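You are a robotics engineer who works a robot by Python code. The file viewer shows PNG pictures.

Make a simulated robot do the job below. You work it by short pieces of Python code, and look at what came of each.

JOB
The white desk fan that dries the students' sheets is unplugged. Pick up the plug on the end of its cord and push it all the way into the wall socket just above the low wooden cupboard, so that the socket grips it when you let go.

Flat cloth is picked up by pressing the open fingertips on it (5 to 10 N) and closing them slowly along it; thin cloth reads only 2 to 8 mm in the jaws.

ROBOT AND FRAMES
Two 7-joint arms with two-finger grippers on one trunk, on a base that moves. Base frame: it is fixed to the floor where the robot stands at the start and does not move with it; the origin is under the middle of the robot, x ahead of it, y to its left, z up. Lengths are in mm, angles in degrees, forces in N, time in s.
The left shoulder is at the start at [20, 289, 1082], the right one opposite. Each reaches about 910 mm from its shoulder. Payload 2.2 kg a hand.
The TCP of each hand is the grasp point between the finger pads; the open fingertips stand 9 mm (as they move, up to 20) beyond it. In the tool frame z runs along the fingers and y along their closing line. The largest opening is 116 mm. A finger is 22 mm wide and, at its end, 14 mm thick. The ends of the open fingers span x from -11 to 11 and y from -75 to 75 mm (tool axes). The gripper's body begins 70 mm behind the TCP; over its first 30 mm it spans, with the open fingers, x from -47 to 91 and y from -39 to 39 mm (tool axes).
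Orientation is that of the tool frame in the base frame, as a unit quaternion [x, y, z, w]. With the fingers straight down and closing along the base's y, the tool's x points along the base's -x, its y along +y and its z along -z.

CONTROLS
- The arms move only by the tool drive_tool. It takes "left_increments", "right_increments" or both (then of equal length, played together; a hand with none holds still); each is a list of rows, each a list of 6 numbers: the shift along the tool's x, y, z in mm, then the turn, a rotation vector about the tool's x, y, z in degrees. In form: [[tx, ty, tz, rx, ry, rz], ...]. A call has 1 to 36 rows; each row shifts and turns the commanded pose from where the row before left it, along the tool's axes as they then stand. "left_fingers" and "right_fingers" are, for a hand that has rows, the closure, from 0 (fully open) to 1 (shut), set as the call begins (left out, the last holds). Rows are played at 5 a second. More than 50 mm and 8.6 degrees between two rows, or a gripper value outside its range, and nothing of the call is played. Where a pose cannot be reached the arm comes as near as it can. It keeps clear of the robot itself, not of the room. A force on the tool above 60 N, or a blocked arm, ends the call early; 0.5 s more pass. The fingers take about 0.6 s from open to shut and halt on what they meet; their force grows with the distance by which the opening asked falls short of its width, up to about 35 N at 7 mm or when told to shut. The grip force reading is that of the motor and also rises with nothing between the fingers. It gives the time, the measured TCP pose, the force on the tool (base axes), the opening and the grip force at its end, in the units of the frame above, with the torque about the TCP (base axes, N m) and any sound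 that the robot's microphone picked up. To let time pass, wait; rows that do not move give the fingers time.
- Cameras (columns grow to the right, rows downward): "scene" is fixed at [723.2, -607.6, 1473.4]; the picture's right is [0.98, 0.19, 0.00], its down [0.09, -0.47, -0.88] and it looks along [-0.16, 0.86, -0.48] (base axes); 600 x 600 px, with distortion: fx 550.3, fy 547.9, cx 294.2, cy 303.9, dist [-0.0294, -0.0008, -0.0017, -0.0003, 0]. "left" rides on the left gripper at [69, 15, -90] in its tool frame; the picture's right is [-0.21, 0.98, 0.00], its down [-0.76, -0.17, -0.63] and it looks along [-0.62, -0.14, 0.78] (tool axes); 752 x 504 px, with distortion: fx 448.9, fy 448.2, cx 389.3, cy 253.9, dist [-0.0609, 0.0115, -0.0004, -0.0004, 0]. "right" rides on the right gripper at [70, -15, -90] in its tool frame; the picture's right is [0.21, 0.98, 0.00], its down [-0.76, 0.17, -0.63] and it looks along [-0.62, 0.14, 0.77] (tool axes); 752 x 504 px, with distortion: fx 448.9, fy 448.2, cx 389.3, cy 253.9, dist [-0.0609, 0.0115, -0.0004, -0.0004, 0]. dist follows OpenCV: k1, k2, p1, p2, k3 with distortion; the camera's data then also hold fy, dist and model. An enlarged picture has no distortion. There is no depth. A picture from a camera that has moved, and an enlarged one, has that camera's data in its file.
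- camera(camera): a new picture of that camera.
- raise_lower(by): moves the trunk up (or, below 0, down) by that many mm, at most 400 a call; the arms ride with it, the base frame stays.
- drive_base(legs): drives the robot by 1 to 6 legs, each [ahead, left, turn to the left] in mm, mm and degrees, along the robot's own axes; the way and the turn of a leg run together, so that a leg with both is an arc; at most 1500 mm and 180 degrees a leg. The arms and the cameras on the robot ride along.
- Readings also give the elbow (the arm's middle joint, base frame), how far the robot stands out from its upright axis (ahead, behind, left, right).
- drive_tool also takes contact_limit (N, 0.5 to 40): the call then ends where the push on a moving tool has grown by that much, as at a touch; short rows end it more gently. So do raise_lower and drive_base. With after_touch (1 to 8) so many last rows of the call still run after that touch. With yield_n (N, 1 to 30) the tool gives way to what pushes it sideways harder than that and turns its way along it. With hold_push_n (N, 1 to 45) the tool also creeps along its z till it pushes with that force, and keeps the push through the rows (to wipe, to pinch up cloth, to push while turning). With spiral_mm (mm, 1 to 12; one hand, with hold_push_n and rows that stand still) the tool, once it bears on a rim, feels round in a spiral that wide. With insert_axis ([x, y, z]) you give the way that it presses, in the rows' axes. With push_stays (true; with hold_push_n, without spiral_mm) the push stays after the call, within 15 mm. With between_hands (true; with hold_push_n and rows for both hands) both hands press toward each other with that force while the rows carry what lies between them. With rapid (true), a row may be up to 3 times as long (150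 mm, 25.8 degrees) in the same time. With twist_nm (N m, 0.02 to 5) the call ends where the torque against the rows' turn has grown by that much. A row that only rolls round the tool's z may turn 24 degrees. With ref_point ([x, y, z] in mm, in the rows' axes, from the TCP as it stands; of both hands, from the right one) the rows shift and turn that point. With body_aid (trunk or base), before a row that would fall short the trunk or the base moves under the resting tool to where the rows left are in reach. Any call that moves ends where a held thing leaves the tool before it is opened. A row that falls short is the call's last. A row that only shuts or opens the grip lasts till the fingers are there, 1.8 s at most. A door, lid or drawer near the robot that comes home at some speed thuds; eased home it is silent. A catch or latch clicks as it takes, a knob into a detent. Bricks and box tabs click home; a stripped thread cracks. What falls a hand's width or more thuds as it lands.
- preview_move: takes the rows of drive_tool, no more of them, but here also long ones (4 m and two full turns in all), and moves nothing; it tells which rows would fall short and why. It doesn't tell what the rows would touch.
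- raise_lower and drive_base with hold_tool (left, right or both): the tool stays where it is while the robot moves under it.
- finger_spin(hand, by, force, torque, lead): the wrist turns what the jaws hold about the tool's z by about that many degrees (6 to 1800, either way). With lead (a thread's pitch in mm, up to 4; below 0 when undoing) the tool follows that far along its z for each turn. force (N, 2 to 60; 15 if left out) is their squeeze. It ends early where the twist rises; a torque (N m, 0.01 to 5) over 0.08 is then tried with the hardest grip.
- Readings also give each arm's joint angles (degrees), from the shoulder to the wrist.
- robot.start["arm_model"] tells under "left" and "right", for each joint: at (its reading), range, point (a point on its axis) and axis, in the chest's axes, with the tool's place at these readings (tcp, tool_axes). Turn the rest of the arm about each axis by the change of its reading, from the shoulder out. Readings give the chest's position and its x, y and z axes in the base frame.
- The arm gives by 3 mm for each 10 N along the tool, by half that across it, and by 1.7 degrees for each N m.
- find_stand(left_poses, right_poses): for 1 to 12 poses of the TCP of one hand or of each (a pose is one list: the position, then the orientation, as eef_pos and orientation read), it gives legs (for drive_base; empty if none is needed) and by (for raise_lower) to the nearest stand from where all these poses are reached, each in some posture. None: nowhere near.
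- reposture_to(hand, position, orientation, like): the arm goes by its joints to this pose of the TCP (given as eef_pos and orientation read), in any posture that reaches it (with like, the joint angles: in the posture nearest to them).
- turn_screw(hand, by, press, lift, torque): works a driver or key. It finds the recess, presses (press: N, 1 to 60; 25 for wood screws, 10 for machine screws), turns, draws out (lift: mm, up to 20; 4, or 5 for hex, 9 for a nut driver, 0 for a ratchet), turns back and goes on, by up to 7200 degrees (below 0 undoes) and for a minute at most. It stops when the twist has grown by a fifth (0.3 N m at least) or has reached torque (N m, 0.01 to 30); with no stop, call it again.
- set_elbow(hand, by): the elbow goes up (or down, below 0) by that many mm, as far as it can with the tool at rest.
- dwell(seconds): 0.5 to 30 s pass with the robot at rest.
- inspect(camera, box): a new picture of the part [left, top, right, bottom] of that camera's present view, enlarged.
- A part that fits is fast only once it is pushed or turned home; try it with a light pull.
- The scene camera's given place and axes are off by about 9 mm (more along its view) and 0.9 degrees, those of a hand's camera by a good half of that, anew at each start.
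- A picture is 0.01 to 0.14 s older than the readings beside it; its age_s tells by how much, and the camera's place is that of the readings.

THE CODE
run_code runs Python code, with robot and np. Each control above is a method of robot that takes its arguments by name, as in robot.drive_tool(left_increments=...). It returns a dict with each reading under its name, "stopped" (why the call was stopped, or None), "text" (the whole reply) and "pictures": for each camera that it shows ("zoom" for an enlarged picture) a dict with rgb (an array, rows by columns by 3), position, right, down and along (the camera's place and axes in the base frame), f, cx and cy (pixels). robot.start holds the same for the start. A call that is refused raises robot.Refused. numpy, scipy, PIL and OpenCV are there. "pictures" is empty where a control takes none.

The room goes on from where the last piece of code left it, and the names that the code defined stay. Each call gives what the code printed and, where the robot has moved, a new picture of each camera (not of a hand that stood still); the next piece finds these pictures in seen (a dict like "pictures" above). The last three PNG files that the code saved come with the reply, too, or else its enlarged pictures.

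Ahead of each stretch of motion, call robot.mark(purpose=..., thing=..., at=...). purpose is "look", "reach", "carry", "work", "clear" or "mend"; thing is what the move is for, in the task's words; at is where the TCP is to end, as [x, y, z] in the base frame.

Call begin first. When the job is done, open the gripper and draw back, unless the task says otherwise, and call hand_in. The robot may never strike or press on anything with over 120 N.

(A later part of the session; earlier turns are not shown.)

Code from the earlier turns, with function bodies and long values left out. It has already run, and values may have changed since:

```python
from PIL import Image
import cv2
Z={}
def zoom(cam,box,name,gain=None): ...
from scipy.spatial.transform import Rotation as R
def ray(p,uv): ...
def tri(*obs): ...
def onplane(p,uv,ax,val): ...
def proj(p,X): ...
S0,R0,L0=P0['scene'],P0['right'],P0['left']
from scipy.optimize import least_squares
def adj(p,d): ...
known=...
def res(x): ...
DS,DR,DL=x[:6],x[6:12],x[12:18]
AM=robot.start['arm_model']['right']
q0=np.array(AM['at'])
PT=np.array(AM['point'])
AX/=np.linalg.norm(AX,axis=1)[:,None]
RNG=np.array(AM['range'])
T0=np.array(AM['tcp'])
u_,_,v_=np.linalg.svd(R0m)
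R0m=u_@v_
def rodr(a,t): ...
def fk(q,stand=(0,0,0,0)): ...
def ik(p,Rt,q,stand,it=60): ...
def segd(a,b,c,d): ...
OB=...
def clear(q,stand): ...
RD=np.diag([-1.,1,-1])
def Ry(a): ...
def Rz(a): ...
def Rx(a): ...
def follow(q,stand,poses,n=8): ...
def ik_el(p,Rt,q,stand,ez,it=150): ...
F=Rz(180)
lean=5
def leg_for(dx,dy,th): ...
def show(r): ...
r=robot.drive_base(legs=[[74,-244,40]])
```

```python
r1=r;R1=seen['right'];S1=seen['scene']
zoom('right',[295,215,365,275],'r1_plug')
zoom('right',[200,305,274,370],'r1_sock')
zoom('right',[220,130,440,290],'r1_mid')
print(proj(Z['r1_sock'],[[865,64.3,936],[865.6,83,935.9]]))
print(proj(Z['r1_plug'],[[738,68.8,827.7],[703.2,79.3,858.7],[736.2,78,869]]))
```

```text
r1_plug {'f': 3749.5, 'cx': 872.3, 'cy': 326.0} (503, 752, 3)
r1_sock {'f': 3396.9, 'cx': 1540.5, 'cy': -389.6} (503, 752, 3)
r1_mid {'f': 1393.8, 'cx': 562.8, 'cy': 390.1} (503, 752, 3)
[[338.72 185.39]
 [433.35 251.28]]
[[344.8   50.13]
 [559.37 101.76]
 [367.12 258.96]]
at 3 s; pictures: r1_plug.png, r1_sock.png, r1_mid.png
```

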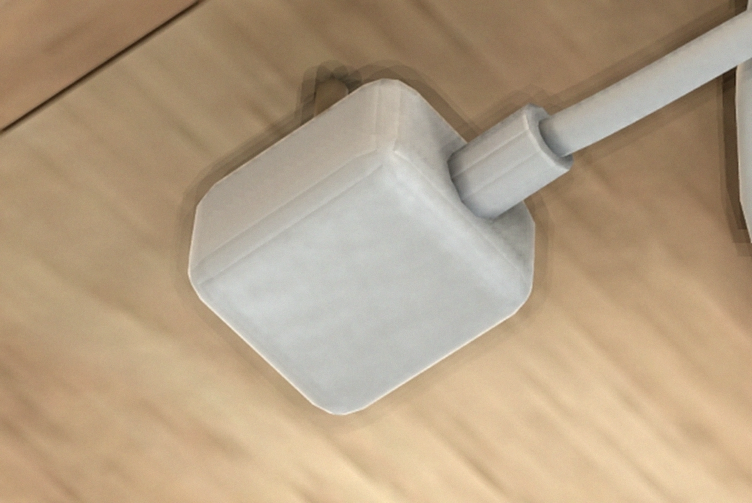

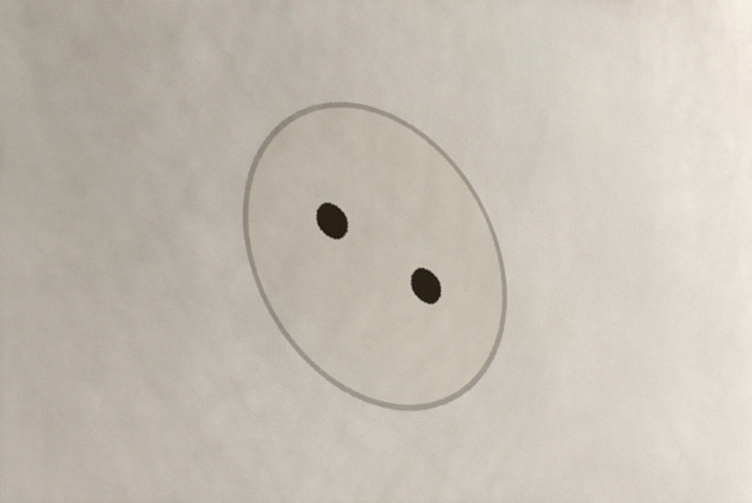

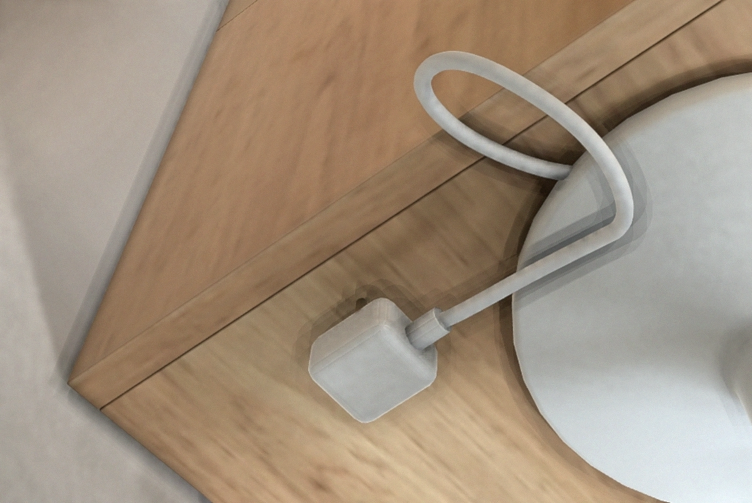

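```python
stand=(150.4-2,-201.7-1.5,39.7,0)
qn=np.array(r1['right_joint angles'])
print(fk(qn,stand)[0],r1['right_eef_pos'],fk(qn,stand)[2][3])
def clear(q,stand,half=66):
    t,Rm,pts,axs=fk(q,stand);W=pts[5];E=pts[3]
    parts=[('fore',E,W,45),('wrist',W-axs[5]*12,W+axs[5]*12,48),('hand',W,t-Rm[:,2]*85,44),('cam',t+Rm@[30,-10,-100],t+Rm@[68,-15,-95],25),
           ('f1',t+Rm@[0,half,0],t+Rm@[0,half,-40],14),('f2',t+Rm@[0,-half,0],t+Rm@[0,-half,-40],14)]
    out={}
    for n,a,b,r in parts:
        c=min(segd(a,b,c,d)-r-r2 for _,c,d,r2 in OB)
        out[n]=round(min(c,865-max(a[0],b[0])-r))
    return out
for tgt in [(735,-30,1000),(735,20,960),(737,50,940)]:
    qt,e=ik_el(np.array(tgt),RD@F,[103,30,80,80,-70,-90,-95],stand,1160)
    print(tgt,qt.round(1),e)
    for s in np.linspace(0,1,11):
        q=qn+(qt-qn)*s;t,Rm,pts,_=fk(q,stand)
        print('   ',t.round(),pts[3].round(),Rm[:,2].round(2),clear(q,stand))
```

```text
[ 526.13  -75.88 1188.86] [530.5, -76.3, 1185.9] [ 455.21 -404.75 1431.  ]
(735, -30, 1000) [104.6  35.9  87.5  85.5 -78.5 -97.1 -90.3] 3.6535858588938183e-07
    [ 526.  -76. 1189.] [ 455. -405. 1431.] [ 0.  0. -1.] {'fore': 273, 'wrist': 268, 'hand': 177, 'cam': 229, 'f1': 141, 'f2': 187}
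    [ 537.  -65. 1173.] [ 492. -391. 1417.] [ 0.   -0.03 -1.  ] {'fore': 248, 'wrist': 243, 'hand': 154, 'cam': 206, 'f1': 137, 'f2': 154}
    [ 550.  -54. 1158.] [ 526. -378. 1399.] [ 0.   -0.05 -1.  ] {'fore': 225, 'wrist': 220, 'hand': 131, 'cam': 182, 'f1': 133, 'f2': 121}
    [ 565.  -44. 1142.] [ 559. -367. 1378.] [ 0.   -0.06 -1.  ] {'fore': 204, 'wrist': 199, 'hand': 109, 'cam': 158, 'f1': 126, 'f2': 89}
    [ 582.  -34. 1127.] [ 589. -359. 1353.] [-0.   -0.06 -1.  ] {'fore': 184, 'wrist': 179, 'hand': 88, 'cam': 135, 'f1': 117, 'f2': 60}
    [ 602.  -25. 1111.] [ 616. -353. 1324.] [-0.   -0.05 -1.  ] {'fore': 165, 'wrist': 161, 'hand': 69, 'cam': 114, 'f1': 108, 'f2': 39}
    [ 624.  -19. 1093.] [ 640. -349. 1294.] [-0.   -0.03 -1.  ] {'fore': 148, 'wrist': 145, 'hand': 54, 'cam': 98, 'f1': 102, 'f2': 27}
    [ 649.  -15. 1073.] [ 661. -348. 1262.] [-0.01 -0.02 -1.  ] {'fore': 133, 'wrist': 129, 'hand': 45, 'cam': 89, 'f1': 104, 'f2': 27}
    [ 676.  -15. 1052.] [ 678. -350. 1228.] [-0.01 -0.   -1.  ] {'fore': 123, 'wrist': 117, 'hand': 46, 'cam': 88, 'f1': 115, 'f2': 36}
    [ 705.  -20. 1027.] [ 692. -355. 1194.] [-0.  0. -1.] {'fore': 114, 'wrist': 99, 'hand': 59, 'cam': 65, 'f1': 136, 'f2': 53}
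    [ 735.  -30. 1000.] [ 703. -362. 1160.] [-0.  0. -1.] {'fore': 85, 'wrist': 70, 'hand': 83, 'cam': 37, 'f1': 116, 'f2': 79}
(735, 20, 960) [104.3  28.3  80.3  77.6 -77.  -90.1 -92. ] 4.867943572708192e-05
    [ 526.  -76. 1189.] [ 455. -405. 1431.] [ 0.  0. -1.] {'fore': 273, 'wrist': 268, 'hand': 177, 'cam': 229, 'f1': 141, 'f2': 187}
    [ 541.  -60. 1173.] [ 489. -387. 1418.] [ 0.01 -0.02 -1.  ] {'fore': 246, 'wrist': 242, 'hand': 150, 'cam': 202, 'f1': 131, 'f2': 150}
    [ 557.  -44. 1157.] [ 522. -370. 1401.] [ 0.01 -0.03 -1.  ] {'fore': 221, 'wrist': 216, 'hand': 123, 'cam': 174, 'f1': 119, 'f2': 113}
    [ 574.  -28. 1140.] [ 552. -355. 1380.] [ 0.02 -0.04 -1.  ] {'fore': 196, 'wrist': 192, 'hand': 96, 'cam': 145, 'f1': 106, 'f2': 77}
    [ 593.  -13. 1121.] [ 581. -342. 1355.] [ 0.02 -0.03 -1.  ] {'fore': 171, 'wrist': 168, 'hand': 70, 'cam': 117, 'f1': 91, 'f2': 46}
    [ 613.    1. 1101.] [ 607. -331. 1328.] [ 0.02 -0.02 -1.  ] {'fore': 147, 'wrist': 144, 'hand': 45, 'cam': 92, 'f1': 77, 'f2': 24}
    [ 635.   12. 1079.] [ 630. -323. 1298.] [ 0.01 -0.01 -1.  ] {'fore': 124, 'wrist': 121, 'hand': 24, 'cam': 71, 'f1': 69, 'f2': 16}
    [ 658.   20. 1054.] [ 650. -317. 1265.] [ 0.01 -0.   -1.  ] {'fore': 103, 'wrist': 98, 'hand': 11, 'cam': 59, 'f1': 68, 'f2': 20}
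    [ 683.   25. 1026.] [ 668. -313. 1231.] [ 0.  0. -1.] {'fore': 86, 'wrist': 78, 'hand': 11, 'cam': 58, 'f1': 78, 'f2': 31}
    [709.  25. 995.] [ 682. -313. 1196.] [ 0.    0.01 -1.  ] {'fore': 74, 'wrist': 65, 'hand': 26, 'cam': 62, 'f1': 104, 'f2': 53}
    [735.  20. 960.] [ 693. -315. 1160.] [ 0.  0. -1.] {'fore': 73, 'wrist': 61, 'hand': 51, 'cam': 37, 'f1': 116, 'f2': 82}
(737, 50, 940) [104.2  22.9  75.8  71.1 -74.8 -86.5 -94.2] 2.3041674825344946e-06
    [ 526.  -76. 1189.] [ 455. -405. 1431.] [ 0.  0. -1.] {'fore': 273, 'wrist': 268, 'hand': 177, 'cam': 229, 'f1': 141, 'f2': 187}
    [ 544.  -56. 1174.] [ 487. -384. 1419.] [ 0.01 -0.01 -1.  ] {'fore': 246, 'wrist': 241, 'hand': 148, 'cam': 200, 'f1': 127, 'f2': 147}
    [ 562.  -36. 1158.] [ 518. -365. 1402.] [ 0.02 -0.02 -1.  ] {'fore': 219, 'wrist': 215, 'hand': 119, 'cam': 170, 'f1': 112, 'f2': 107}
    [ 580.  -17. 1141.] [ 548. -347. 1381.] [ 0.03 -0.02 -1.  ] {'fore': 193, 'wrist': 189, 'hand': 90, 'cam': 139, 'f1': 94, 'f2': 70}
    [ 600.    1. 1121.] [ 575. -331. 1357.] [ 0.03 -0.02 -1.  ] {'fore': 167, 'wrist': 163, 'hand': 61, 'cam': 109, 'f1': 75, 'f2': 39}
    [ 620.   18. 1099.] [ 600. -316. 1330.] [ 0.02 -0.01 -1.  ] {'fore': 140, 'wrist': 137, 'hand': 33, 'cam': 81, 'f1': 58, 'f2': 19}
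    [ 642.   32. 1074.] [ 622. -305. 1300.] [ 0.02  0.   -1.  ] {'fore': 114, 'wrist': 110, 'hand': 10, 'cam': 59, 'f1': 47, 'f2': 16}
    [ 665.   43. 1046.] [ 641. -295. 1267.] [ 0.02  0.01 -1.  ] {'fore': 90, 'wrist': 84, 'hand': -5, 'cam': 46, 'f1': 45, 'f2': 24}
    [ 689.   50. 1014.] [ 658. -288. 1233.] [ 0.01  0.01 -1.  ] {'fore': 69, 'wrist': 61, 'hand': -3, 'cam': 47, 'f1': 59, 'f2': 39}
    [713.  53. 979.] [ 672. -284. 1197.] [ 0.01  0.01 -1.  ] {'fore': 55, 'wrist': 45, 'hand': 15, 'cam': 58, 'f1': 90, 'f2': 63}
    [737.  50. 940.] [ 682. -283. 1160.] [ 0.  0. -1.] {'fore': 53, 'wrist': 39, 'hand': 39, 'cam': 35, 'f1': 114, 'f2': 95}
at 3 s; pictures: none, as the robot has not moved
```

```python
def overlay(p,pts,name,scale=1,gain=1.8):
    a=np.clip(p['rgb'].astype(float)*gain,0,255).astype(np.uint8).copy()
    if scale!=1:a=cv2.resize(a,None,fx=scale,fy=scale,interpolation=cv2.INTER_CUBIC)
    for uv in proj(p,pts):
        if np.all(np.abs(uv)<3000):cv2.circle(a,tuple(np.round((uv+.5)*scale-.5).astype(int)),1,(255,0,0),-1)
    Image.fromarray(a).save(name)
th=np.linspace(0,2*np.pi,60)
def ring(y,r,cx=611,cz=1082):return np.c_[cx+r*np.cos(th),np.full_like(th,y),cz+r*np.sin(th)]
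pts=np.vstack([ring(50,10),ring(65,39),ring(100,53),ring(170,53),np.c_[612+103*np.cos(th),175+103*np.sin(th),np.full_like(th,838)]])
overlay(R1,pts,'o1.png');overlay(adj(Z['s_fan'],DS),pts,'o2.png',gain=1.3);overlay(R0,pts,'o3.png')
```

```text
at 3 s; pictures: o1.png, o2.png, o3.png
```

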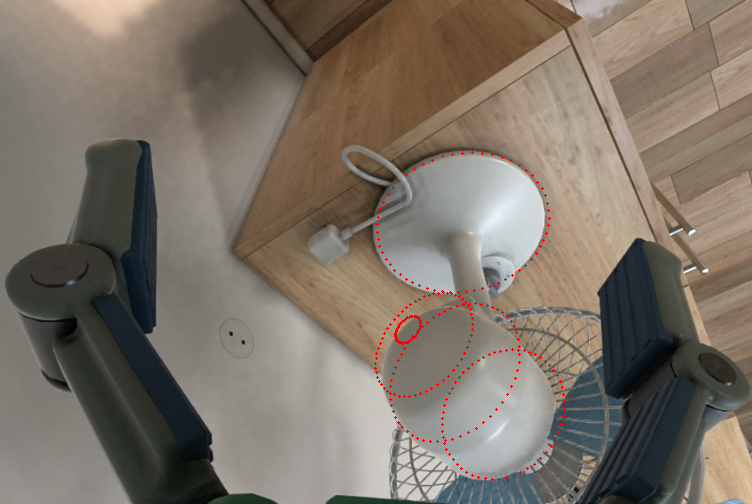

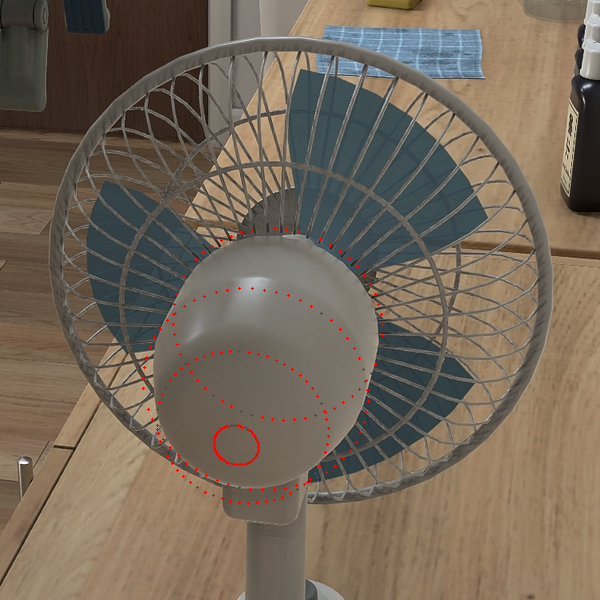

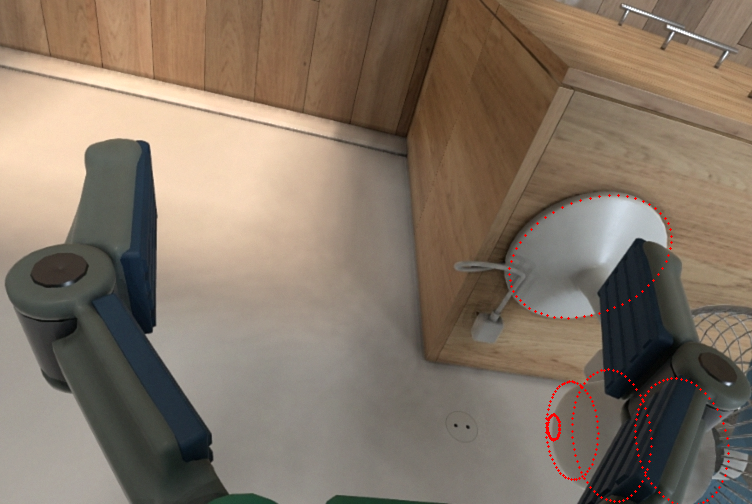

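```python
from scipy.interpolate import PchipInterpolator, CubicSpline
from scipy.spatial.transform import RotationSpline, Slerp
def pose(r): return np.array(r['right_eef_pos'],float),R.from_quat(r['right_orientation']).as_matrix()
def rows_from(p0,Rm0,poses):
    rows=[];p,Rm=np.array(p0,float),Rm0
    for pn,Rn in poses:
        rows.append([float(v) for v in np.r_[Rm.T@(np.array(pn)-p),np.degrees(R.from_matrix(Rm.T@Rn).as_rotvec())]]);p,Rm=np.array(pn,float),Rn
    return rows
def path(keys,ts):
    P=PchipInterpolator(ts,np.array([k[0] for k in keys],float));S=Slerp(ts,R.from_matrix([k[1] for k in keys]))
    return [(P(t),S(t).as_matrix()) for t in range(1,ts[-1]+1)]
def simulate(q,poses,half=45,every=2):
    for i,(p,Rt) in enumerate(poses):
        q,e=ik(np.array(p),Rt,q,stand,20)
        if i%every==0 or i==len(poses)-1: print(i,np.round(p),q.round(),fk(q,stand)[2][3].round(),clear(q,stand,half))
    return q
p,Rm=pose(r1)
keys=[(p,Rm),((650,-65,1115),Rz(100)@RD),((722,-15,1015),Rz(155)@RD),((738,68,930),Ry(3)@Rz(180)@RD)]
ps=path(keys,[0,8,15,20]);rows=rows_from(p,Rm,ps)
print(np.abs(np.array(rows)).max(0),[round(np.linalg.norm(x[3:]),1) for x in rows])
simulate(qn,ps)
print(robot.preview_move(right_increments=rows)['text'])
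```

```text
[13.34 20.19 17.92  0.13  0.59  7.86] [np.float64(7.5), np.float64(7.5), np.float64(7.5), np.float64(7.5), np.float64(7.5), np.float64(7.5), np.float64(7.5), np.float64(7.5), np.float64(7.9), np.float64(7.9), np.float64(7.9), np.float64(7.9), np.float64(7.9), np.float64(7.9), np.float64(7.9), np.float64(5.0), np.float64(5.0), np.float64(5.0), np.float64(5.0), np.float64(5.0)]
0 [ 548.  -76. 1179.] [167.  15.  38. 101. -20. -79.  32.] [ 478. -404. 1423.] {'fore': 260, 'wrist': 256, 'hand': 164, 'cam': 217, 'f1': 133, 'f2': 163}
2 [ 580.  -74. 1164.] [162.  19.  39.  99. -26. -79.  19.] [ 514. -403. 1408.] {'fore': 240, 'wrist': 225, 'hand': 147, 'cam': 199, 'f1': 121, 'f2': 145}
4 [ 610.  -71. 1146.] [157.  22.  41.  98. -32. -79.   4.] [ 545. -400. 1390.] {'fore': 210, 'wrist': 195, 'hand': 130, 'cam': 183, 'f1': 112, 'f2': 130}
6 [ 637.  -67. 1126.] [151.  24.  43.  96. -37. -80. -10.] [ 573. -396. 1370.] {'fore': 182, 'wrist': 168, 'hand': 116, 'cam': 169, 'f1': 109, 'f2': 118}
8 [ 662.  -62. 1103.] [146.  26.  45.  94. -42. -80. -26.] [ 597. -391. 1349.] {'fore': 158, 'wrist': 143, 'hand': 103, 'cam': 143, 'f1': 110, 'f2': 110}
10 [ 687.  -50. 1076.] [140.  27.  47.  91. -46. -79. -41.] [ 619. -378. 1326.] {'fore': 133, 'wrist': 118, 'hand': 89, 'cam': 103, 'f1': 112, 'f2': 102}
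12 [ 708.  -34. 1046.] [134.  27.  49.  88. -50. -79. -57.] [ 637. -361. 1301.] {'fore': 112, 'wrist': 97, 'hand': 76, 'cam': 71, 'f1': 114, 'f2': 94}
14 [ 722.  -15. 1015.] [128.  26.  52.  84. -53. -78. -73.] [ 650. -340. 1276.] {'fore': 98, 'wrist': 83, 'hand': 64, 'cam': 50, 'f1': 116, 'f2': 85}
16 [731.  12. 983.] [122.  23.  53.  78. -54. -77. -84.] [ 658. -312. 1250.] {'fore': 85, 'wrist': 70, 'hand': 54, 'cam': 38, 'f1': 114, 'f2': 85}
18 [737.  48. 948.] [115.  18.  55.  70. -55. -77. -96.] [ 659. -273. 1217.] {'fore': 64, 'wrist': 51, 'hand': 45, 'cam': 30, 'f1': 116, 'f2': 95}
19 [738.  68. 930.] [ 112.   15.   56.   64.  -55.  -77. -102.] [ 656. -250. 1199.] {'fore': 54, 'wrist': 40, 'hand': 42, 'cam': 29, 'f1': 111, 'f2': 98}
every row is in reach
at 3 s; pictures: scene
```

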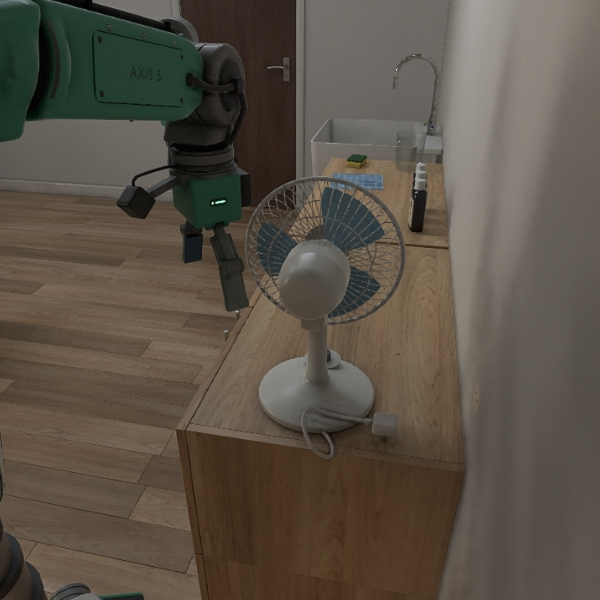

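```python
robot.mark(purpose='reach',thing='plug',at=[737,78,860])
r2=robot.drive_tool(right_increments=rows,right_fingers=0.42)
show(r2)
```

```text
None
  clock 7.5
  right_eef_pos [738.5, 68.2, 929.5]
  right_orientation [1.0, 0.0, -0.026, 0.0]
  right_wrist_force [0.3, 0.0, 0.7]
  right_moment [-0.01, 0.04, -0.03]
  right_width 66.7
  right_gripper_force 0.0
  right_joint angles [111.8, 16.3, 58.1, 65.7, -56.9, -77.5, -100.9]
  right_elbow [658.0, -259.6, 1198.2]
  left_eef_pos [358.6, 300.0, 1191.8]
  robot x, y, heading [150.2, -201.4, 39.7]
  chest position [152.7, -202.1, 1079.9]
at 8 s; pictures: scene, right
```

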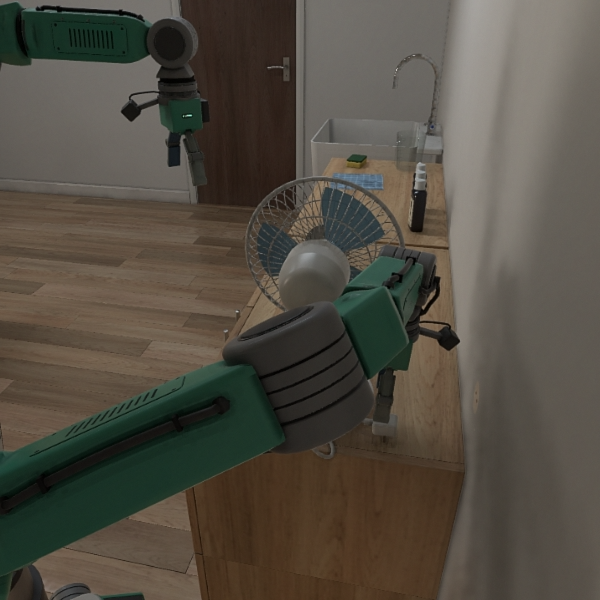

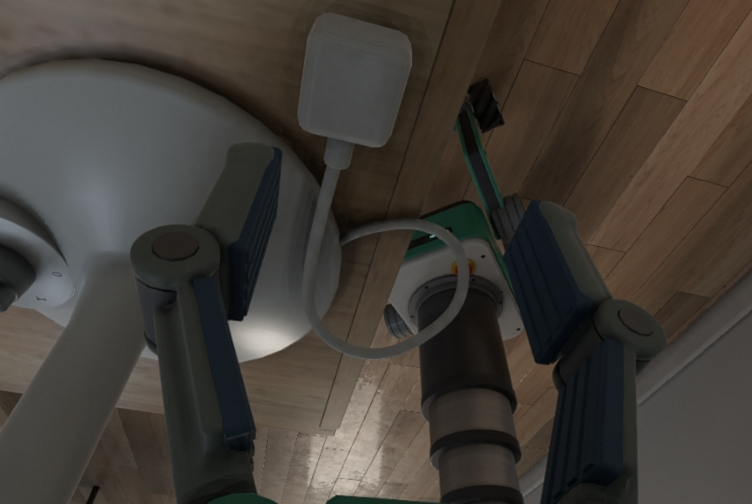

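```python
R2=seen['right'];S2=seen['scene']
zoom('right',[270,0,440,190],'r2_plug')
zoom('right',[190,120,330,340],'r2_f1')
zoom('right',[470,170,640,390],'r2_f2')
```

```text
r2_plug {'f': 1153.2, 'cx': 466.1, 'cy': 667.9} (503, 752, 3)
r2_f1 {'f': 1009.7, 'cx': 670.6, 'cy': 306.5} (503, 752, 3)
r2_f2 {'f': 1001.8, 'cx': -1.2, 'cy': 191.2} (503, 752, 3)
at 8 s; pictures: r2_plug.png, r2_f1.png, r2_f2.png
```

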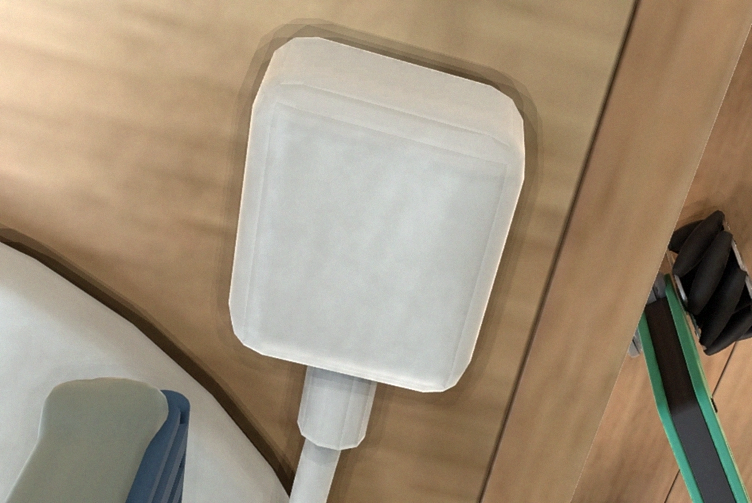

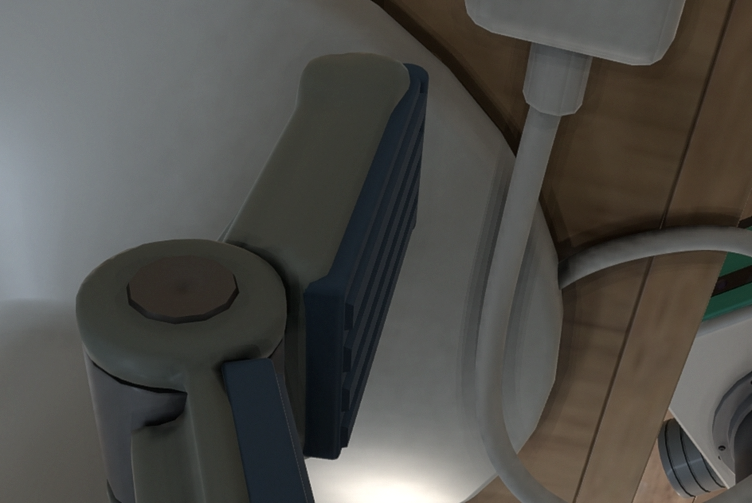

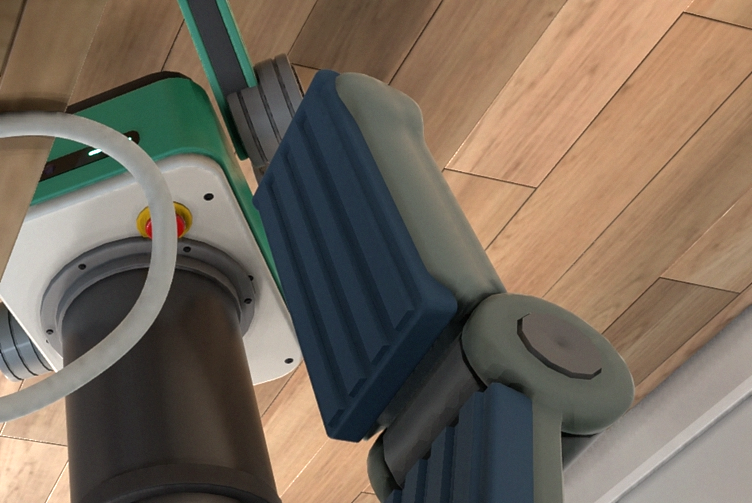

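```python
def cadj(p,d):
    B=np.array([p['right'],p['down'],p['along']],float).T
    q=dict(p);q['position']=np.array(p['position'])+B@d[:3]
    Bn=B@R.from_rotvec(np.radians(d[3:6])).as_matrix()
    q['right'],q['down'],q['along']=Bn.T
    return q
def blobs(z,thr=0.55):
    g=z['rgb'].astype(float).mean(2);g=cv2.GaussianBlur(g,(0,0),1)
    m=(g<thr*np.median(g)).astype(np.uint8);n,l,st,c=cv2.connectedComponentsWithStats(m)
    return [(c[i].round(2),st[i,4]) for i in range(1,n) if st[i,4]>30]
print(blobs(Z['r_sock']),blobs(Z['r1_sock']))
SIL={'s_plug':[(207,126),(222,124),(300,131),(395,141),(412,147),(422,160),(428,180),(424,260),(419,335),(413,352),(403,361),(385,365),(300,356),(205,346),(187,340),(177,326),(172,305),(186,160),(194,138)],
'r_plug':[(278,129),(340,135),(490,178),(500,205),(513,255),(510,278),(470,352),(432,420),(412,432),(392,432),(310,419),(228,405),(212,396),(197,372),(184,315),(188,290),(225,215),(258,150)],
'r1_plug':[(385,79),(402,82),(416,92),(460,137),(528,208),(534,225),(534,265),(530,293),(517,314),(440,360),(362,409),(342,414),(325,411),(310,402),(255,350),(200,296),(189,272),(196,208),(214,184),(290,133),(366,84)],
'r2_plug':[(298,37),(320,38),(400,61),(495,88),(513,100),(523,120),(525,172),(497,265),(470,360),(457,385),(443,392),(420,391),(265,355),(244,346),(234,332),(229,305),(240,205),(253,105),(275,50)]}
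def rays(p,uv):
    uv=np.array(uv,float);x=(uv[:,0]-p['cx'])/p['f'];y=(uv[:,1]-p['cy'])/p['f']
    d=x[:,None]*np.array(p['right'])+y[:,None]*np.array(p['down'])+np.array(p['along'])
    return np.array(p['position'],float),d/np.linalg.norm(d,axis=1)[:,None]
def sil_res(p,uv,c,Rp,h,rad):
    o,d=rays(p,uv);o=Rp.T@(o-c);d=d@Rp
    t0=-(d@o);lo=t0-40;hi=t0+40
    def f(t):
        q=np.abs(o+d*t[:,None])-(h-rad)
        return np.linalg.norm(np.maximum(q,0),axis=1)+np.minimum(q.max(1),0)-rad
    for _ in range(40):
        a=lo+(hi-lo)*.382;b=lo+(hi-lo)*.618;m=f(a)<f(b);hi=np.where(m,b,hi);lo=np.where(m,lo,a)
    return f((lo+hi)/2)
def pres(p,X,uv):
    o,d=ray(p,uv);v=np.array(X)-o;e=v-d*(v@d);return np.array([e@p['right'],e@p['down']])
def totool(p,r):
    t,Rm=pose(r);q=dict(p);q['position']=Rm.T@(np.array(p['position'])-t)
    for k in('right','down','along'):q[k]=Rm.T@np.array(p[k])
    return q
hb0=[b[0] for b in blobs(Z['r_sock'])];hb1=[b[0] for b in blobs(Z['r1_sock'])]
hb0.sort(key=lambda a:a[0]);hb1.sort(key=lambda a:a[0])
PTS={'h1':[('S',Z['s_sock'],(312,353),.3),(0,Z['r_sock'],hb0[0],.2),(1,Z['r1_sock'],hb1[0],.2)],
'h2':[('S',Z['s_sock'],(305,286),.3),(0,Z['r_sock'],hb0[1],.2),(1,Z['r1_sock'],hb1[1],.2)],
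'pin':[('S',Z['s_plug'],(292,422),.7),(0,Z['r_plug'],(247,122),.7),(1,Z['r1_plug'],(332,88),.7)],
'relief':[('S',Z['s_plug'],(93,213),.5),(0,Z['r_plug'],(442,122),.5),(1,Z['r1_plug'],(549,138),.5),(2,Z['r2_plug'],(331,428),.7)],
'cb':[('S',S0,(465,472),2),(0,R0,(427,360),1.5),(1,Z['r1_mid'],(69,384),1)],
'cf':[('S',S0,(177,430),3),(0,R0,(570,68),3),(1,R1,(582,18),3)],
'root':[('S',Z['s1'],(153,330),1.5),(0,Z['r1'],(392,98),1.5),(1,Z['r1_mid'],(566,172),1.5),(2,Z['r2_f1'],(560,277),1.5)]}
pn=list(PTS)
F1,F2=totool(Z['r2_f1'],r2),totool(Z['r2_f2'],r2);RT0=totool(R0,robot.start)
def cam(v,p,x):
    if v=='S':return adj(p,x[:6])
    return adj(cadj(p,x[6:12]),x[12+6*v:18+6*v])
def res(x):
    r=list(x[:3]/6)+list(x[3:6]/.6)+list(x[6:9]/3)+list(x[9:12]/.35)
    for v,(a,b) in enumerate([(1.5,.15),(.5,.1),(.4,.1)]): r+=list(x[12+6*v:15+6*v]/a)+list(x[15+6*v:18+6*v]/b)
    c=x[30:33];Rp=R.from_rotvec(np.radians(x[33:36])).as_matrix();h=x[36:39];rad=x[39]
    for v,n in(('S','s_plug'),(0,'r_plug'),(1,'r1_plug'),(2,'r2_plug')): r+=list(sil_res(cam(v,Z[n],x),SIL[n],c,Rp,h,rad)/.35)
    a,zt,zb,dw,zt0=x[40:45];w=33.35+dw
    f1,f2,f0=cadj(F1,x[6:12]),cadj(F2,x[6:12]),cadj(RT0,x[6:12])
    for p,X,uv in[(f2,(a,w,zt),(320,70)),(f2,(-a,w,zt),(254,199)),(f2,(a,w,zb),(425,290)),(f2,(-a,w,zb),(329,435)),(f1,(a,-w,zt),(428,73)),(f1,(-a,-w,zt),(417,220)),(f1,(a,-w,zb),(346,292)),(f1,(-a,-w,zb),(337,457)),
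                  (f0,(a,57.15+dw,zt0),(637,239)),(f0,(-a,57.15+dw,zt0),(598,292)),(f0,(a,-57.15-dw,zt0),(150,144)),(f0,(-a,-57.15-dw,zt0),(157,211))]:
        r+=list(pres(p,X,uv)/.7)
    r+=[(a-10.5)/1,dw/1,(zt0-9)/1]
    for i,n in enumerate(pn):
        for v,p,uv,sg in PTS[n]: r+=list(pres(cam(v,p,x),x[45+3*i:48+3*i],uv)/sg)
    for c_,p,uv,X in known: r+=list(pres(adj(p,x[:6]),X,uv)/2)
    return np.array(r)
x0=np.r_[DS,np.zeros(24),[737,78,857,0,0,0,19,17,12,4],[10.5,17,-17,0,9],np.concatenate([tri(*[(cam(v,p,np.r_[DS,np.zeros(24)]),uv) for v,p,uv,_ in PTS[n]])[0] for n in pn])]
s=least_squares(res,x0,x_scale='jac',diff_step=None);x=s.x;X1=x.copy()
sd=np.sqrt(np.diag(np.linalg.inv(s.jac.T@s.jac)))
print('cost',s.cost,len(s.fun));print(x[:30].reshape(5,6));print('plug',x[30:40],'\nsd',sd[30:40]);print('pad',x[40:45]);print('cam sd',sd[6:12])
for i,n in enumerate(pn):print(n,x[45+3*i:48+3*i],sd[45+3*i:48+3*i])
```

```text
[(array([336.85, 239.23]), np.int32(352)), (array([407.52, 248.53]), np.int32(339))] [(array([331.67, 220.5 ]), np.int32(837)), (array([425.6 , 285.51]), np.int32(789))]
cost 108.07366765594762 192
[[ -1.74   2.92 -10.14  -0.95   0.21  -0.24]
 [ -4.53   1.94   9.1    0.49   0.82  -0.36]
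 [ -0.01   1.1    0.62  -0.03  -0.12   0.23]
 [ -0.6   -0.22  -0.1   -0.03   0.19   0.01]
 [  0.16   0.07   0.28   0.01   0.     0.  ]]
plug [739.9   86.5  848.97   0.41  -2.59  -1.33  19.63  17.65  11.61   5.81] 
sd [0.71 0.55 1.35 0.79 0.72 0.41 0.14 0.14 0.23 0.34]
pad [  9.47  13.08 -23.01  -0.97   6.69]
cam sd [0.4  0.74 1.19 0.15 0.13 0.16]
h1 [870.81  75.28 925.02] [0.89 0.87 1.72]
h2 [871.35  94.12 924.85] [0.88 0.9  1.73]
pin [741.24  77.11 818.77] [1.01 0.94 1.72]
relief [706.29  87.41 849.29] [0.76 0.66 1.38]
cb [867.38  36.77 815.25] [2.38 1.54 3.06]
cf [395.11  47.25 817.15] [2.31 3.95 6.01]
root [641.64  78.05 823.28] [1.07 1.12 1.85]
at 8 s; pictures: none, as the robot has not moved
```

```python
n0=30;ns=[len(SIL[n]) for n in('s_plug','r_plug','r1_plug','r2_plug')];n1=n0+sum(ns);n2=n1+24
print('pad res',s.fun[n1:n2].reshape(-1,2).round(1).tolist())
print('pts res',s.fun[n2+3:].reshape(-1,2).round(1).tolist())
print('sil',s.fun[n0:n1].round(1))
def variant(w):
    s_=least_squares(lambda x:res(x)*w,X1,x_scale='jac');x=s_.x
    print(round(s_.cost,1),'cam',x[6:12],'plug',x[30:40],'pad',x[40:45],'h',(x[45:48]+x[48:51])/2,np.linalg.norm(x[45:48]-x[48:51]).round(2));return x
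w=np.ones(len(s.fun));w[n1:n2]=.01;xa=variant(w)
w=np.ones(len(s.fun));w[-12:]=.01;xb=variant(w)
w=np.ones(len(s.fun));w[12:18]=.2;xc=variant(w)
w=np.ones(len(s.fun));w[6:12]=3;xd=variant(w)
```

```text
pad res [[2.0, -0.0], [2.3, -0.4], [2.3, 0.7], [2.5, -0.3], [-0.8, -1.3], [-1.2, -0.9], [-1.5, -1.7], [-1.2, -1.2], [-5.7, 0.7], [-5.4, 0.7], [2.3, 2.0], [2.5, 3.2]]
pts res [[-0.1, 0.0], [0.5, 0.0], [-0.4, -0.2], [-0.5, 0.8], [0.5, 0.1], [-0.5, 0.3], [0.3, -0.3], [-0.3, -0.0], [0.4, -0.2], [1.1, 0.1], [0.1, 0.0], [0.4, -0.6], [-0.2, 0.9], [0.1, -0.1], [-1.3, -0.3], [0.7, 0.5], [0.2, -0.1], [-0.2, -0.2], [0.1, 0.0], [1.0, 0.7], [0.4, -0.4], [0.1, 0.3], [0.0, 0.9], [-1.7, 1.0], [-1.8, 1.1], [2.1, -2.9], [-0.8, -0.3], [-0.6, -0.4], [-0.0, -1.4]]
sil [ 0.6  0.1  0.3 -0.1  0.3 -0.3  0.4  0.7  0.7  1.   0.8 -0.1 -0.3 -0.3  0.8  0.4  1.1  0.5  0.1  0.7 -0.1 -0.1  0.  -0.5 -0.2  0.7  1.3  0.1 -0.9
 -0.3  0.  -0.1  0.2  0.4 -0.8 -0.2  0.  -0.2 -0.2 -0.5 -0.3 -0.3 -0.6 -0.  -0.2  0.9  0.  -0.  -0.4 -0.3  0.2  0.2 -0.3 -0.7  0.4  0.3  0.4 -0.1
 -0.4 -0.2 -0.4 -0.6 -0.1  0.2 -0.1 -0.7 -0.6  0.2  0.  -0.2 -0.4 -0.1 -0.5 -0.3  0.  -0.4 -0.1]
24.1 cam [-1.95 -0.19  0.41 -0.06  0.38 -0.27] plug [744.63  86.16 851.84  -0.1   -3.72  -1.76  19.88  17.93  11.68   5.81] pad [ 10.5   15.27 -23.35   0.     9.  ] h [875.28  82.44 931.67] 19.01
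91.7 cam [-4.41  1.46 11.54  0.6   0.81 -0.19] plug [739.49  85.93 847.21   0.12  -2.77  -1.53  19.52  17.58  11.53   5.73] pad [  9.32  13.8  -21.74  -1.58   7.55] h [869.5   83.27 923.35] 18.72
104.8 cam [-4.36  2.26  9.54  0.62  0.76 -0.33] plug [739.78  86.39 848.67   0.25  -2.49  -1.31  19.63  17.65  11.61   5.8 ] pad [  9.41  12.88 -23.09  -1.17   6.62] h [871.11  85.   924.38] 18.86
141.5 cam [-3.29  1.42  3.82  0.05  0.29 -0.11] plug [742.7   86.34 852.46   0.06  -3.52  -1.86  19.68  17.73  11.64   5.75] pad [  9.94  13.51 -24.07   0.69   6.25] h [872.92  82.71 930.87] 18.88
at 8 s; pictures: none, as the robot has not moved
```

```python
def res2(x):
    r=res(x[:-2]);a,zt,zb,dw,zt0=x[40:45];w=33.35+dw;w0=57.15+x[-2];wb=w+x[-1]
    f1,f2,f0=cadj(F1,x[6:12]),cadj(F2,x[6:12]),cadj(RT0,x[6:12]);rr=[]
    for p,X,uv in[(f2,(a,w,zt),(320,70)),(f2,(-a,w,zt),(254,199)),(f2,(a,wb,zb),(425,290)),(f2,(-a,wb,zb),(329,435)),(f1,(a,-w,zt),(428,73)),(f1,(-a,-w,zt),(417,220)),(f1,(a,-wb,zb),(346,292)),(f1,(-a,-wb,zb),(337,457)),
                  (f0,(a,w0,zt0),(637,239)),(f0,(-a,w0,zt0),(598,292)),(f0,(a,-w0,zt0),(150,144)),(f0,(-a,-w0,zt0),(157,211))]:
        rr+=list(pres(p,X,uv)/.7)
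    r[n1:n2]=rr;r[n2+1]*=.2
    return np.r_[r,x[-2]/5,x[-1]/2,(np.linalg.norm(x[45:48]-x[48:51])-19)/.1]
s=least_squares(res2,np.r_[xa,0,0],x_scale='jac');x=s.x;X2=x.copy()
sd=np.sqrt(np.diag(np.linalg.inv(s.jac.T@s.jac)))
print('cost',s.cost);print(x[:30].reshape(5,6));print('plug',x[30:40],'\nsd',sd[30:40]);print('pad',x[40:45],x[-2:]);print('cam sd',sd[6:12])
for i,n in enumerate(pn):print(n,x[45+3*i:48+3*i],sd[45+3*i:48+3*i])
print('pad res',s.fun[n1:n2].reshape(-1,2).round(1).tolist())
Rp=R.from_rotvec(np.radians(x[33:36])).as_matrix()
for i in(2,3):print(pn[i],'in plug',Rp.T@(x[45+3*i:48+3*i]-x[30:33]))
```

```text
cost 37.980148674094046
[[-2.38  2.48 -4.38 -1.   -0.42 -0.04]
 [-4.61  1.28  0.81  0.03  0.7  -0.33]
 [-0.82  0.78  0.75  0.02 -0.09  0.13]
 [-0.13  0.13 -0.24  0.02  0.1   0.04]
 [ 0.1  -0.15  0.07 -0.03 -0.01  0.01]]
plug [743.56  87.43 852.76  -0.11  -3.61  -1.56  19.82  17.88  11.66   5.8 ] 
sd [0.83 0.56 1.38 0.78 0.7  0.4  0.14 0.14 0.23 0.34]
pad [ 10.29  13.31 -24.98   0.06   9.18] [ 8.04 -0.12]
cam sd [0.42 0.77 1.46 0.16 0.13 0.16]
h1 [873.6   74.48 932.24] [0.95 0.85 1.85]
h2 [874.16  93.47 932.12] [0.91 0.86 1.85]
pin [745.19  78.07 822.18] [1.11 0.95 1.74]
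relief [709.63  88.44 852.7 ] [0.85 0.67 1.4 ]
cb [871.41  36.4  821.  ] [2.44 1.54 3.09]
cf [395.02  51.15 812.39] [2.3  4.   6.07]
root [644.17  78.89 826.41] [1.11 1.12 1.86]
pad res [[0.5, 0.1], [0.7, -0.0], [0.5, 1.0], [0.5, -0.0], [0.7, -0.5], [0.4, 0.3], [0.4, -0.8], [0.7, -0.2], [-2.4, 0.0], [-1.7, -0.6], [-1.8, 0.2], [-1.7, 0.9]]
pin in plug [ -0.04  -9.28 -30.64]
relief in plug [-33.88   0.09   2.08]
at 8 s; pictures: none, as the robot has not moved
```

```python
p,Rm=pose(r2)
Rg=Rz(-1.6)@Ry(1.5)@Rz(180)@RD
pg=np.array([743.4,87.0,862.7])
ps=path([(p,Rm),(pg+[0,-1.5,32],Rg),(pg,Rg)],[0,3,7])
simulate(np.array(r2['right_joint angles']),ps,every=3)
robot.mark(purpose='reach',thing='plug',at=pg.tolist())
r3=robot.drive_tool(right_increments=rows_from(p,Rm,ps),contact_limit=8)
show(r3)
```

```text
0 [741.  76. 917.] [ 109.   14.   58.   62.  -57.  -77. -102.] [ 656. -242. 1186.] {'fore': 49, 'wrist': 35, 'hand': 42, 'cam': 27, 'f1': 109, 'f2': 98}
3 [743.  86. 885.] [ 107.   13.   57.   60.  -59.  -75. -101.] [ 653. -229. 1169.] {'fore': 39, 'wrist': 26, 'hand': 41, 'cam': 26, 'f1': 108, 'f2': 98}
6 [743.  87. 863.] [ 105.   12.   56.   60.  -59.  -73. -101.] [ 655. -225. 1157.] {'fore': 38, 'wrist': 26, 'hand': 42, 'cam': 26, 'f1': 108, 'f2': 98}
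None
  clock 11.3
  right_eef_pos [744.5, 86.0, 865.0]
  right_orientation [1.0, -0.014, -0.015, -0.001]
  right_wrist_force [1.1, -0.1, 0.4]
  right_moment [0.0, -0.01, -0.01]
  right_width 66.7
  right_gripper_force 0.0
  right_joint angles [105.6, 12.8, 56.4, 61.0, -59.3, -72.8, -100.2]
  right_elbow [656.7, -229.5, 1161.5]
  left_eef_pos [359.1, 299.8, 1192.1]
  robot x, y, heading [150.2, -201.4, 39.7]
  chest position [153.1, -201.9, 1079.2]
at 11 s; pictures: scene, right
```

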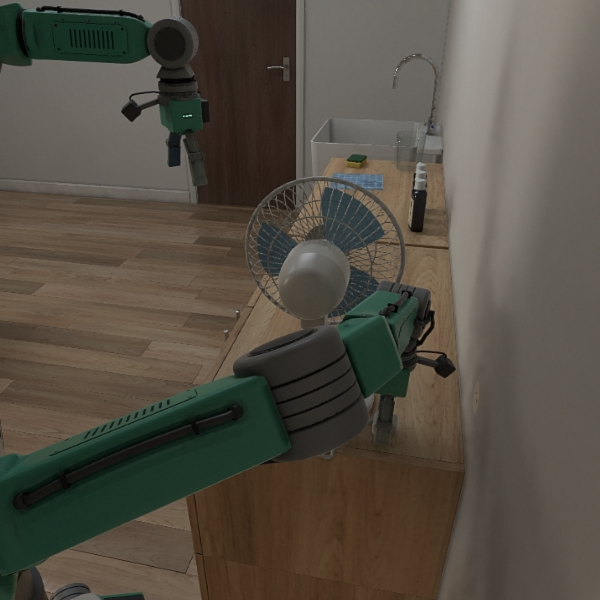

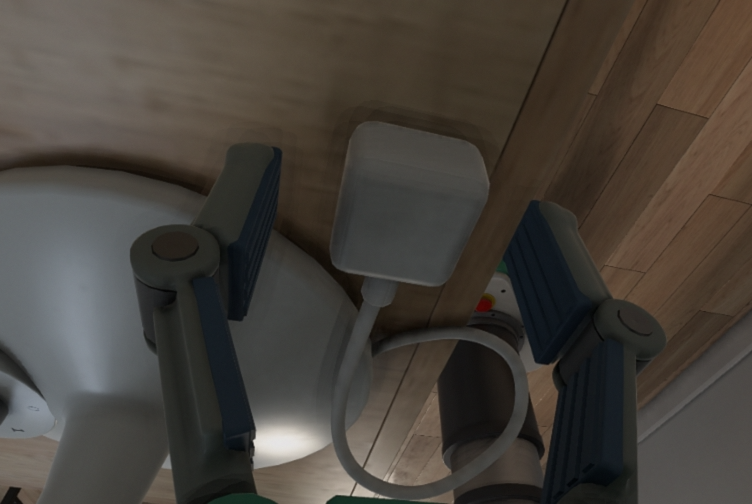

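```python
R3=seen['right'];S3=seen['scene']
zoom('scene',[355,400,415,460],'s3_plug')
zoom('right',[310,105,510,320],'r3_plug')
def boxpts(c,Rp,h,rad,n=4000):
    d=np.random.RandomState(0).randn(n,3);d/=np.linalg.norm(d,axis=1)[:,None]
    return c+(np.sign(d)*(h-rad)+d*rad)@Rp.T
def draw_hull(p,P,name,gain=1.8,extra=None):
    a=np.clip(p['rgb'].astype(float)*gain,0,255).astype(np.uint8).copy()
    uv=proj(p,P);hull=cv2.convexHull((uv*16).astype(np.int32))
    cv2.polylines(a,[hull],True,(255,0,0),1,cv2.LINE_AA,4)
    if extra is not None:
        for e in proj(p,extra):cv2.circle(a,tuple(np.round(e).astype(int)),2,(0,255,0),-1)
    Image.fromarray(a).save(name)
draw_hull(cadj(Z['r3_plug'],X2[6:12]),boxpts(X2[30:33],Rp,X2[36:39],X2[39]),'o1.png',2.2)
```

```text
s3_plug {'f': 5422.3, 'cx': -598.4, 'cy': -953.5} (600, 600, 3)
r3_plug {'f': 1039.6, 'cx': 327.1, 'cy': 349.1} (503, 752, 3)
at 11 s; pictures: s3_plug.png, r3_plug.png, o1.png
```

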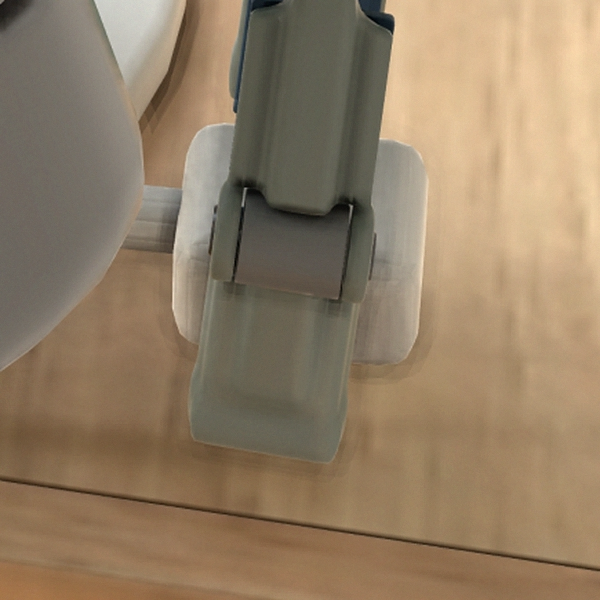

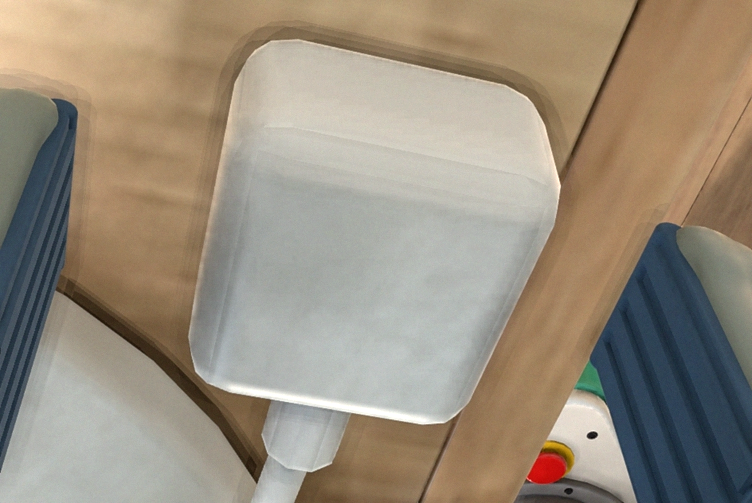

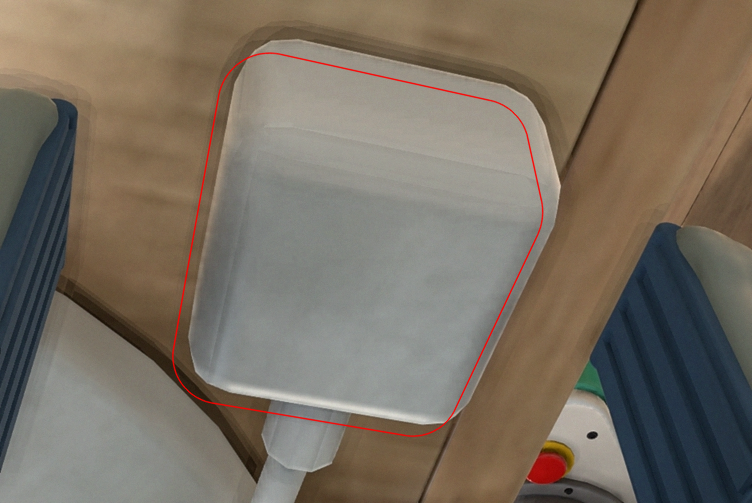

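```python
SIL['r3_plug']=[(274,40),(300,40),(400,62),(505,85),(528,97),(543,118),(560,187),(554,225),(510,315),(468,402),(450,422),(425,424),(235,392),(210,385),(196,372),(189,340),(212,200),(233,85),(250,54)]
def res3(x,wf=1):
    r=res2(x[:-6]);r[n1:n2]*=wf;d=x[-6:]
    c=x[30:33];Rp=R.from_rotvec(np.radians(x[33:36])).as_matrix()
    p=adj(cadj(Z['r3_plug'],x[6:12]),d)
    return np.r_[r,d[:3]/.4,d[3:]/.1,sil_res(p,SIL['r3_plug'],c,Rp,x[36:39],x[39])/.3,pres(p,x[54:57],(298,447))/.8]
t3,Rm3=pose(r3)
for wf in(1,.02):
    s=least_squares(res3,np.r_[X2,np.zeros(6)],x_scale='jac',args=(wf,));x=s.x
    print('cost',s.cost,'cam',x[6:12],'v2',x[24:30],'v3',x[-6:]);print('plug',x[30:40]);print('pad',x[40:45]);print('holes',x[45:51])
    print('plug in tool',Rm3.T@(x[30:33]-t3));print('pad res',(s.fun[n1:n2]/wf*.7).reshape(-1,2).round(1).tolist())
    if wf==1:X3=x.copy()
    else:X3b=x.copy()
```

```text
cost 45.60405124874215 cam [-4.47  1.65  1.01  0.12  0.62 -0.24] v2 [ 0.59 -0.65 -0.09 -0.11 -0.11  0.05] v3 [-0.59  0.57  0.14  0.06  0.07 -0.06]
plug [744.19  86.57 852.33  -0.2   -3.44  -1.57  19.83  17.88  11.68   5.78]
pad [ 10.24  12.92 -25.27  -0.07   8.93]
holes [874.37  73.48 931.74 874.95  92.47 931.61]
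plug in tool [ 0.06 -0.54 12.68]
pad res [[0.4, 0.0], [0.5, -0.1], [0.4, 0.6], [0.4, -0.0], [0.5, -0.3], [0.3, 0.2], [0.3, -0.5], [0.6, -0.1], [-1.6, -0.1], [-1.1, -0.6], [-1.2, 0.1], [-1.1, 0.7]]
cost 33.82711889372928 cam [-3.24  1.61  0.55  0.09  0.49 -0.09] v2 [ 0.52 -0.6  -0.07 -0.11 -0.09  0.05] v3 [-0.63  0.62  0.13  0.06  0.08 -0.06]
plug [744.58  85.72 852.63  -0.23  -3.5   -1.76  19.84  17.89  11.68   5.78]
pad [ 10.5   12.94 -25.3   -0.01   8.99]
holes [874.65  72.16 932.21 875.27  91.15 932.09]
plug in tool [ 0.46  0.3  12.36]
pad res [[-0.5, -0.3], [-0.5, 0.0], [-0.3, 0.4], [-0.5, 0.1], [-0.4, -0.3], [-0.5, 0.5], [-0.7, -0.7], [-0.4, 0.0], [-7.5, -1.9], [-7.5, -1.5], [4.2, 0.9], [4.5, 2.1]]
at 11 s; pictures: none, as the robot has not moved
```

```python
robot.mark(purpose='reach',thing='plug',at=[744.4,86.2,862])
r4=robot.drive_tool(right_increments=[[0,-0.2,3,0,0,0],[0]*6,[0]*6,[0]*6,[0]*6],right_fingers=1.0)
show(r4)
```

```text
None
  clock 12.4
  right_eef_pos [743.6, 86.1, 861.0]
  right_orientation [1.0, -0.013, -0.013, 0.001]
  right_wrist_force [0.0, -1.0, 0.5]
  right_moment [0.01, -0.01, -0.01]
  right_width 34.4
  right_gripper_force 34.8
  right_joint angles [105.6, 12.6, 56.1, 61.2, -59.6, -72.5, -99.9]
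  right_elbow [654.1, -231.0, 1160.4]
  left_eef_pos [359.2, 299.8, 1192.0]
  robot x, y, heading [150.2, -201.4, 39.7]
  chest position [153.2, -201.8, 1079.2]
at 12 s; pictures: scene, right
```

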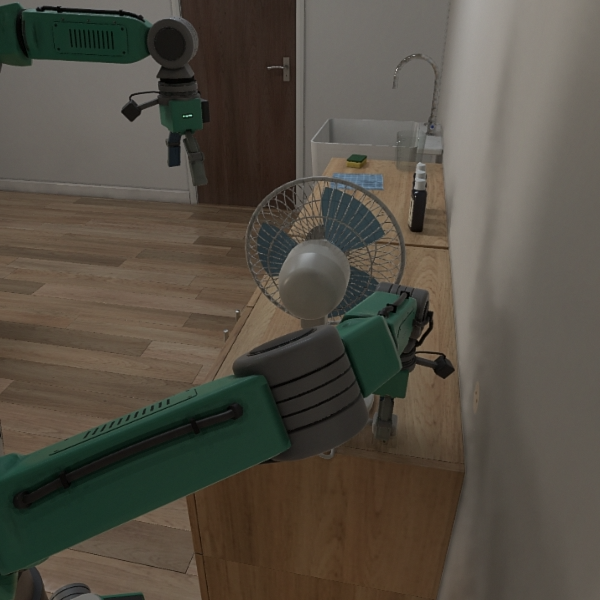

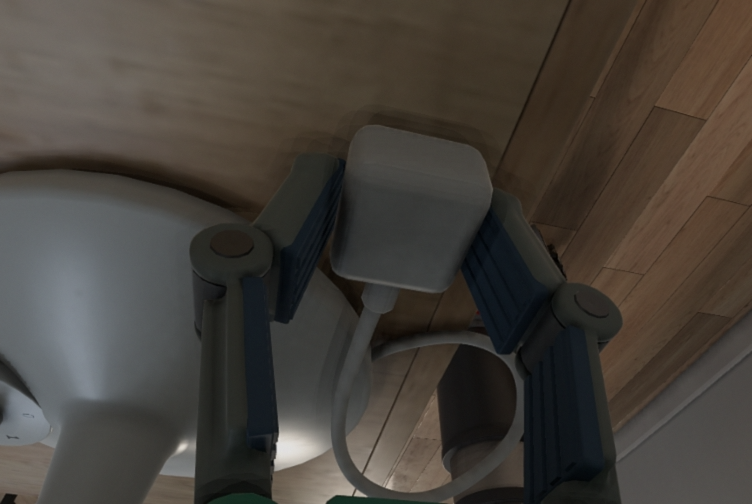

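```python
R4=seen['right'];S4=seen['scene']
zoom('scene',[355,400,415,460],'s4_plug')
zoom('right',[310,105,510,320],'r4_plug')
t4,Rm4=pose(r4)
x=X3;Rp=R.from_rotvec(np.radians(x[33:36])).as_matrix()
draw_hull(cadj(Z['r4_plug'],x[6:12]),boxpts(x[30:33],Rp,x[36:39],x[39]),'o1.png',2.2)
```

```text
s4_plug {'f': 5422.3, 'cx': -598.4, 'cy': -953.5} (600, 600, 3)
r4_plug {'f': 1039.6, 'cx': 327.1, 'cy': 349.1} (503, 752, 3)
at 12 s; pictures: s4_plug.png, r4_plug.png, o1.png
```

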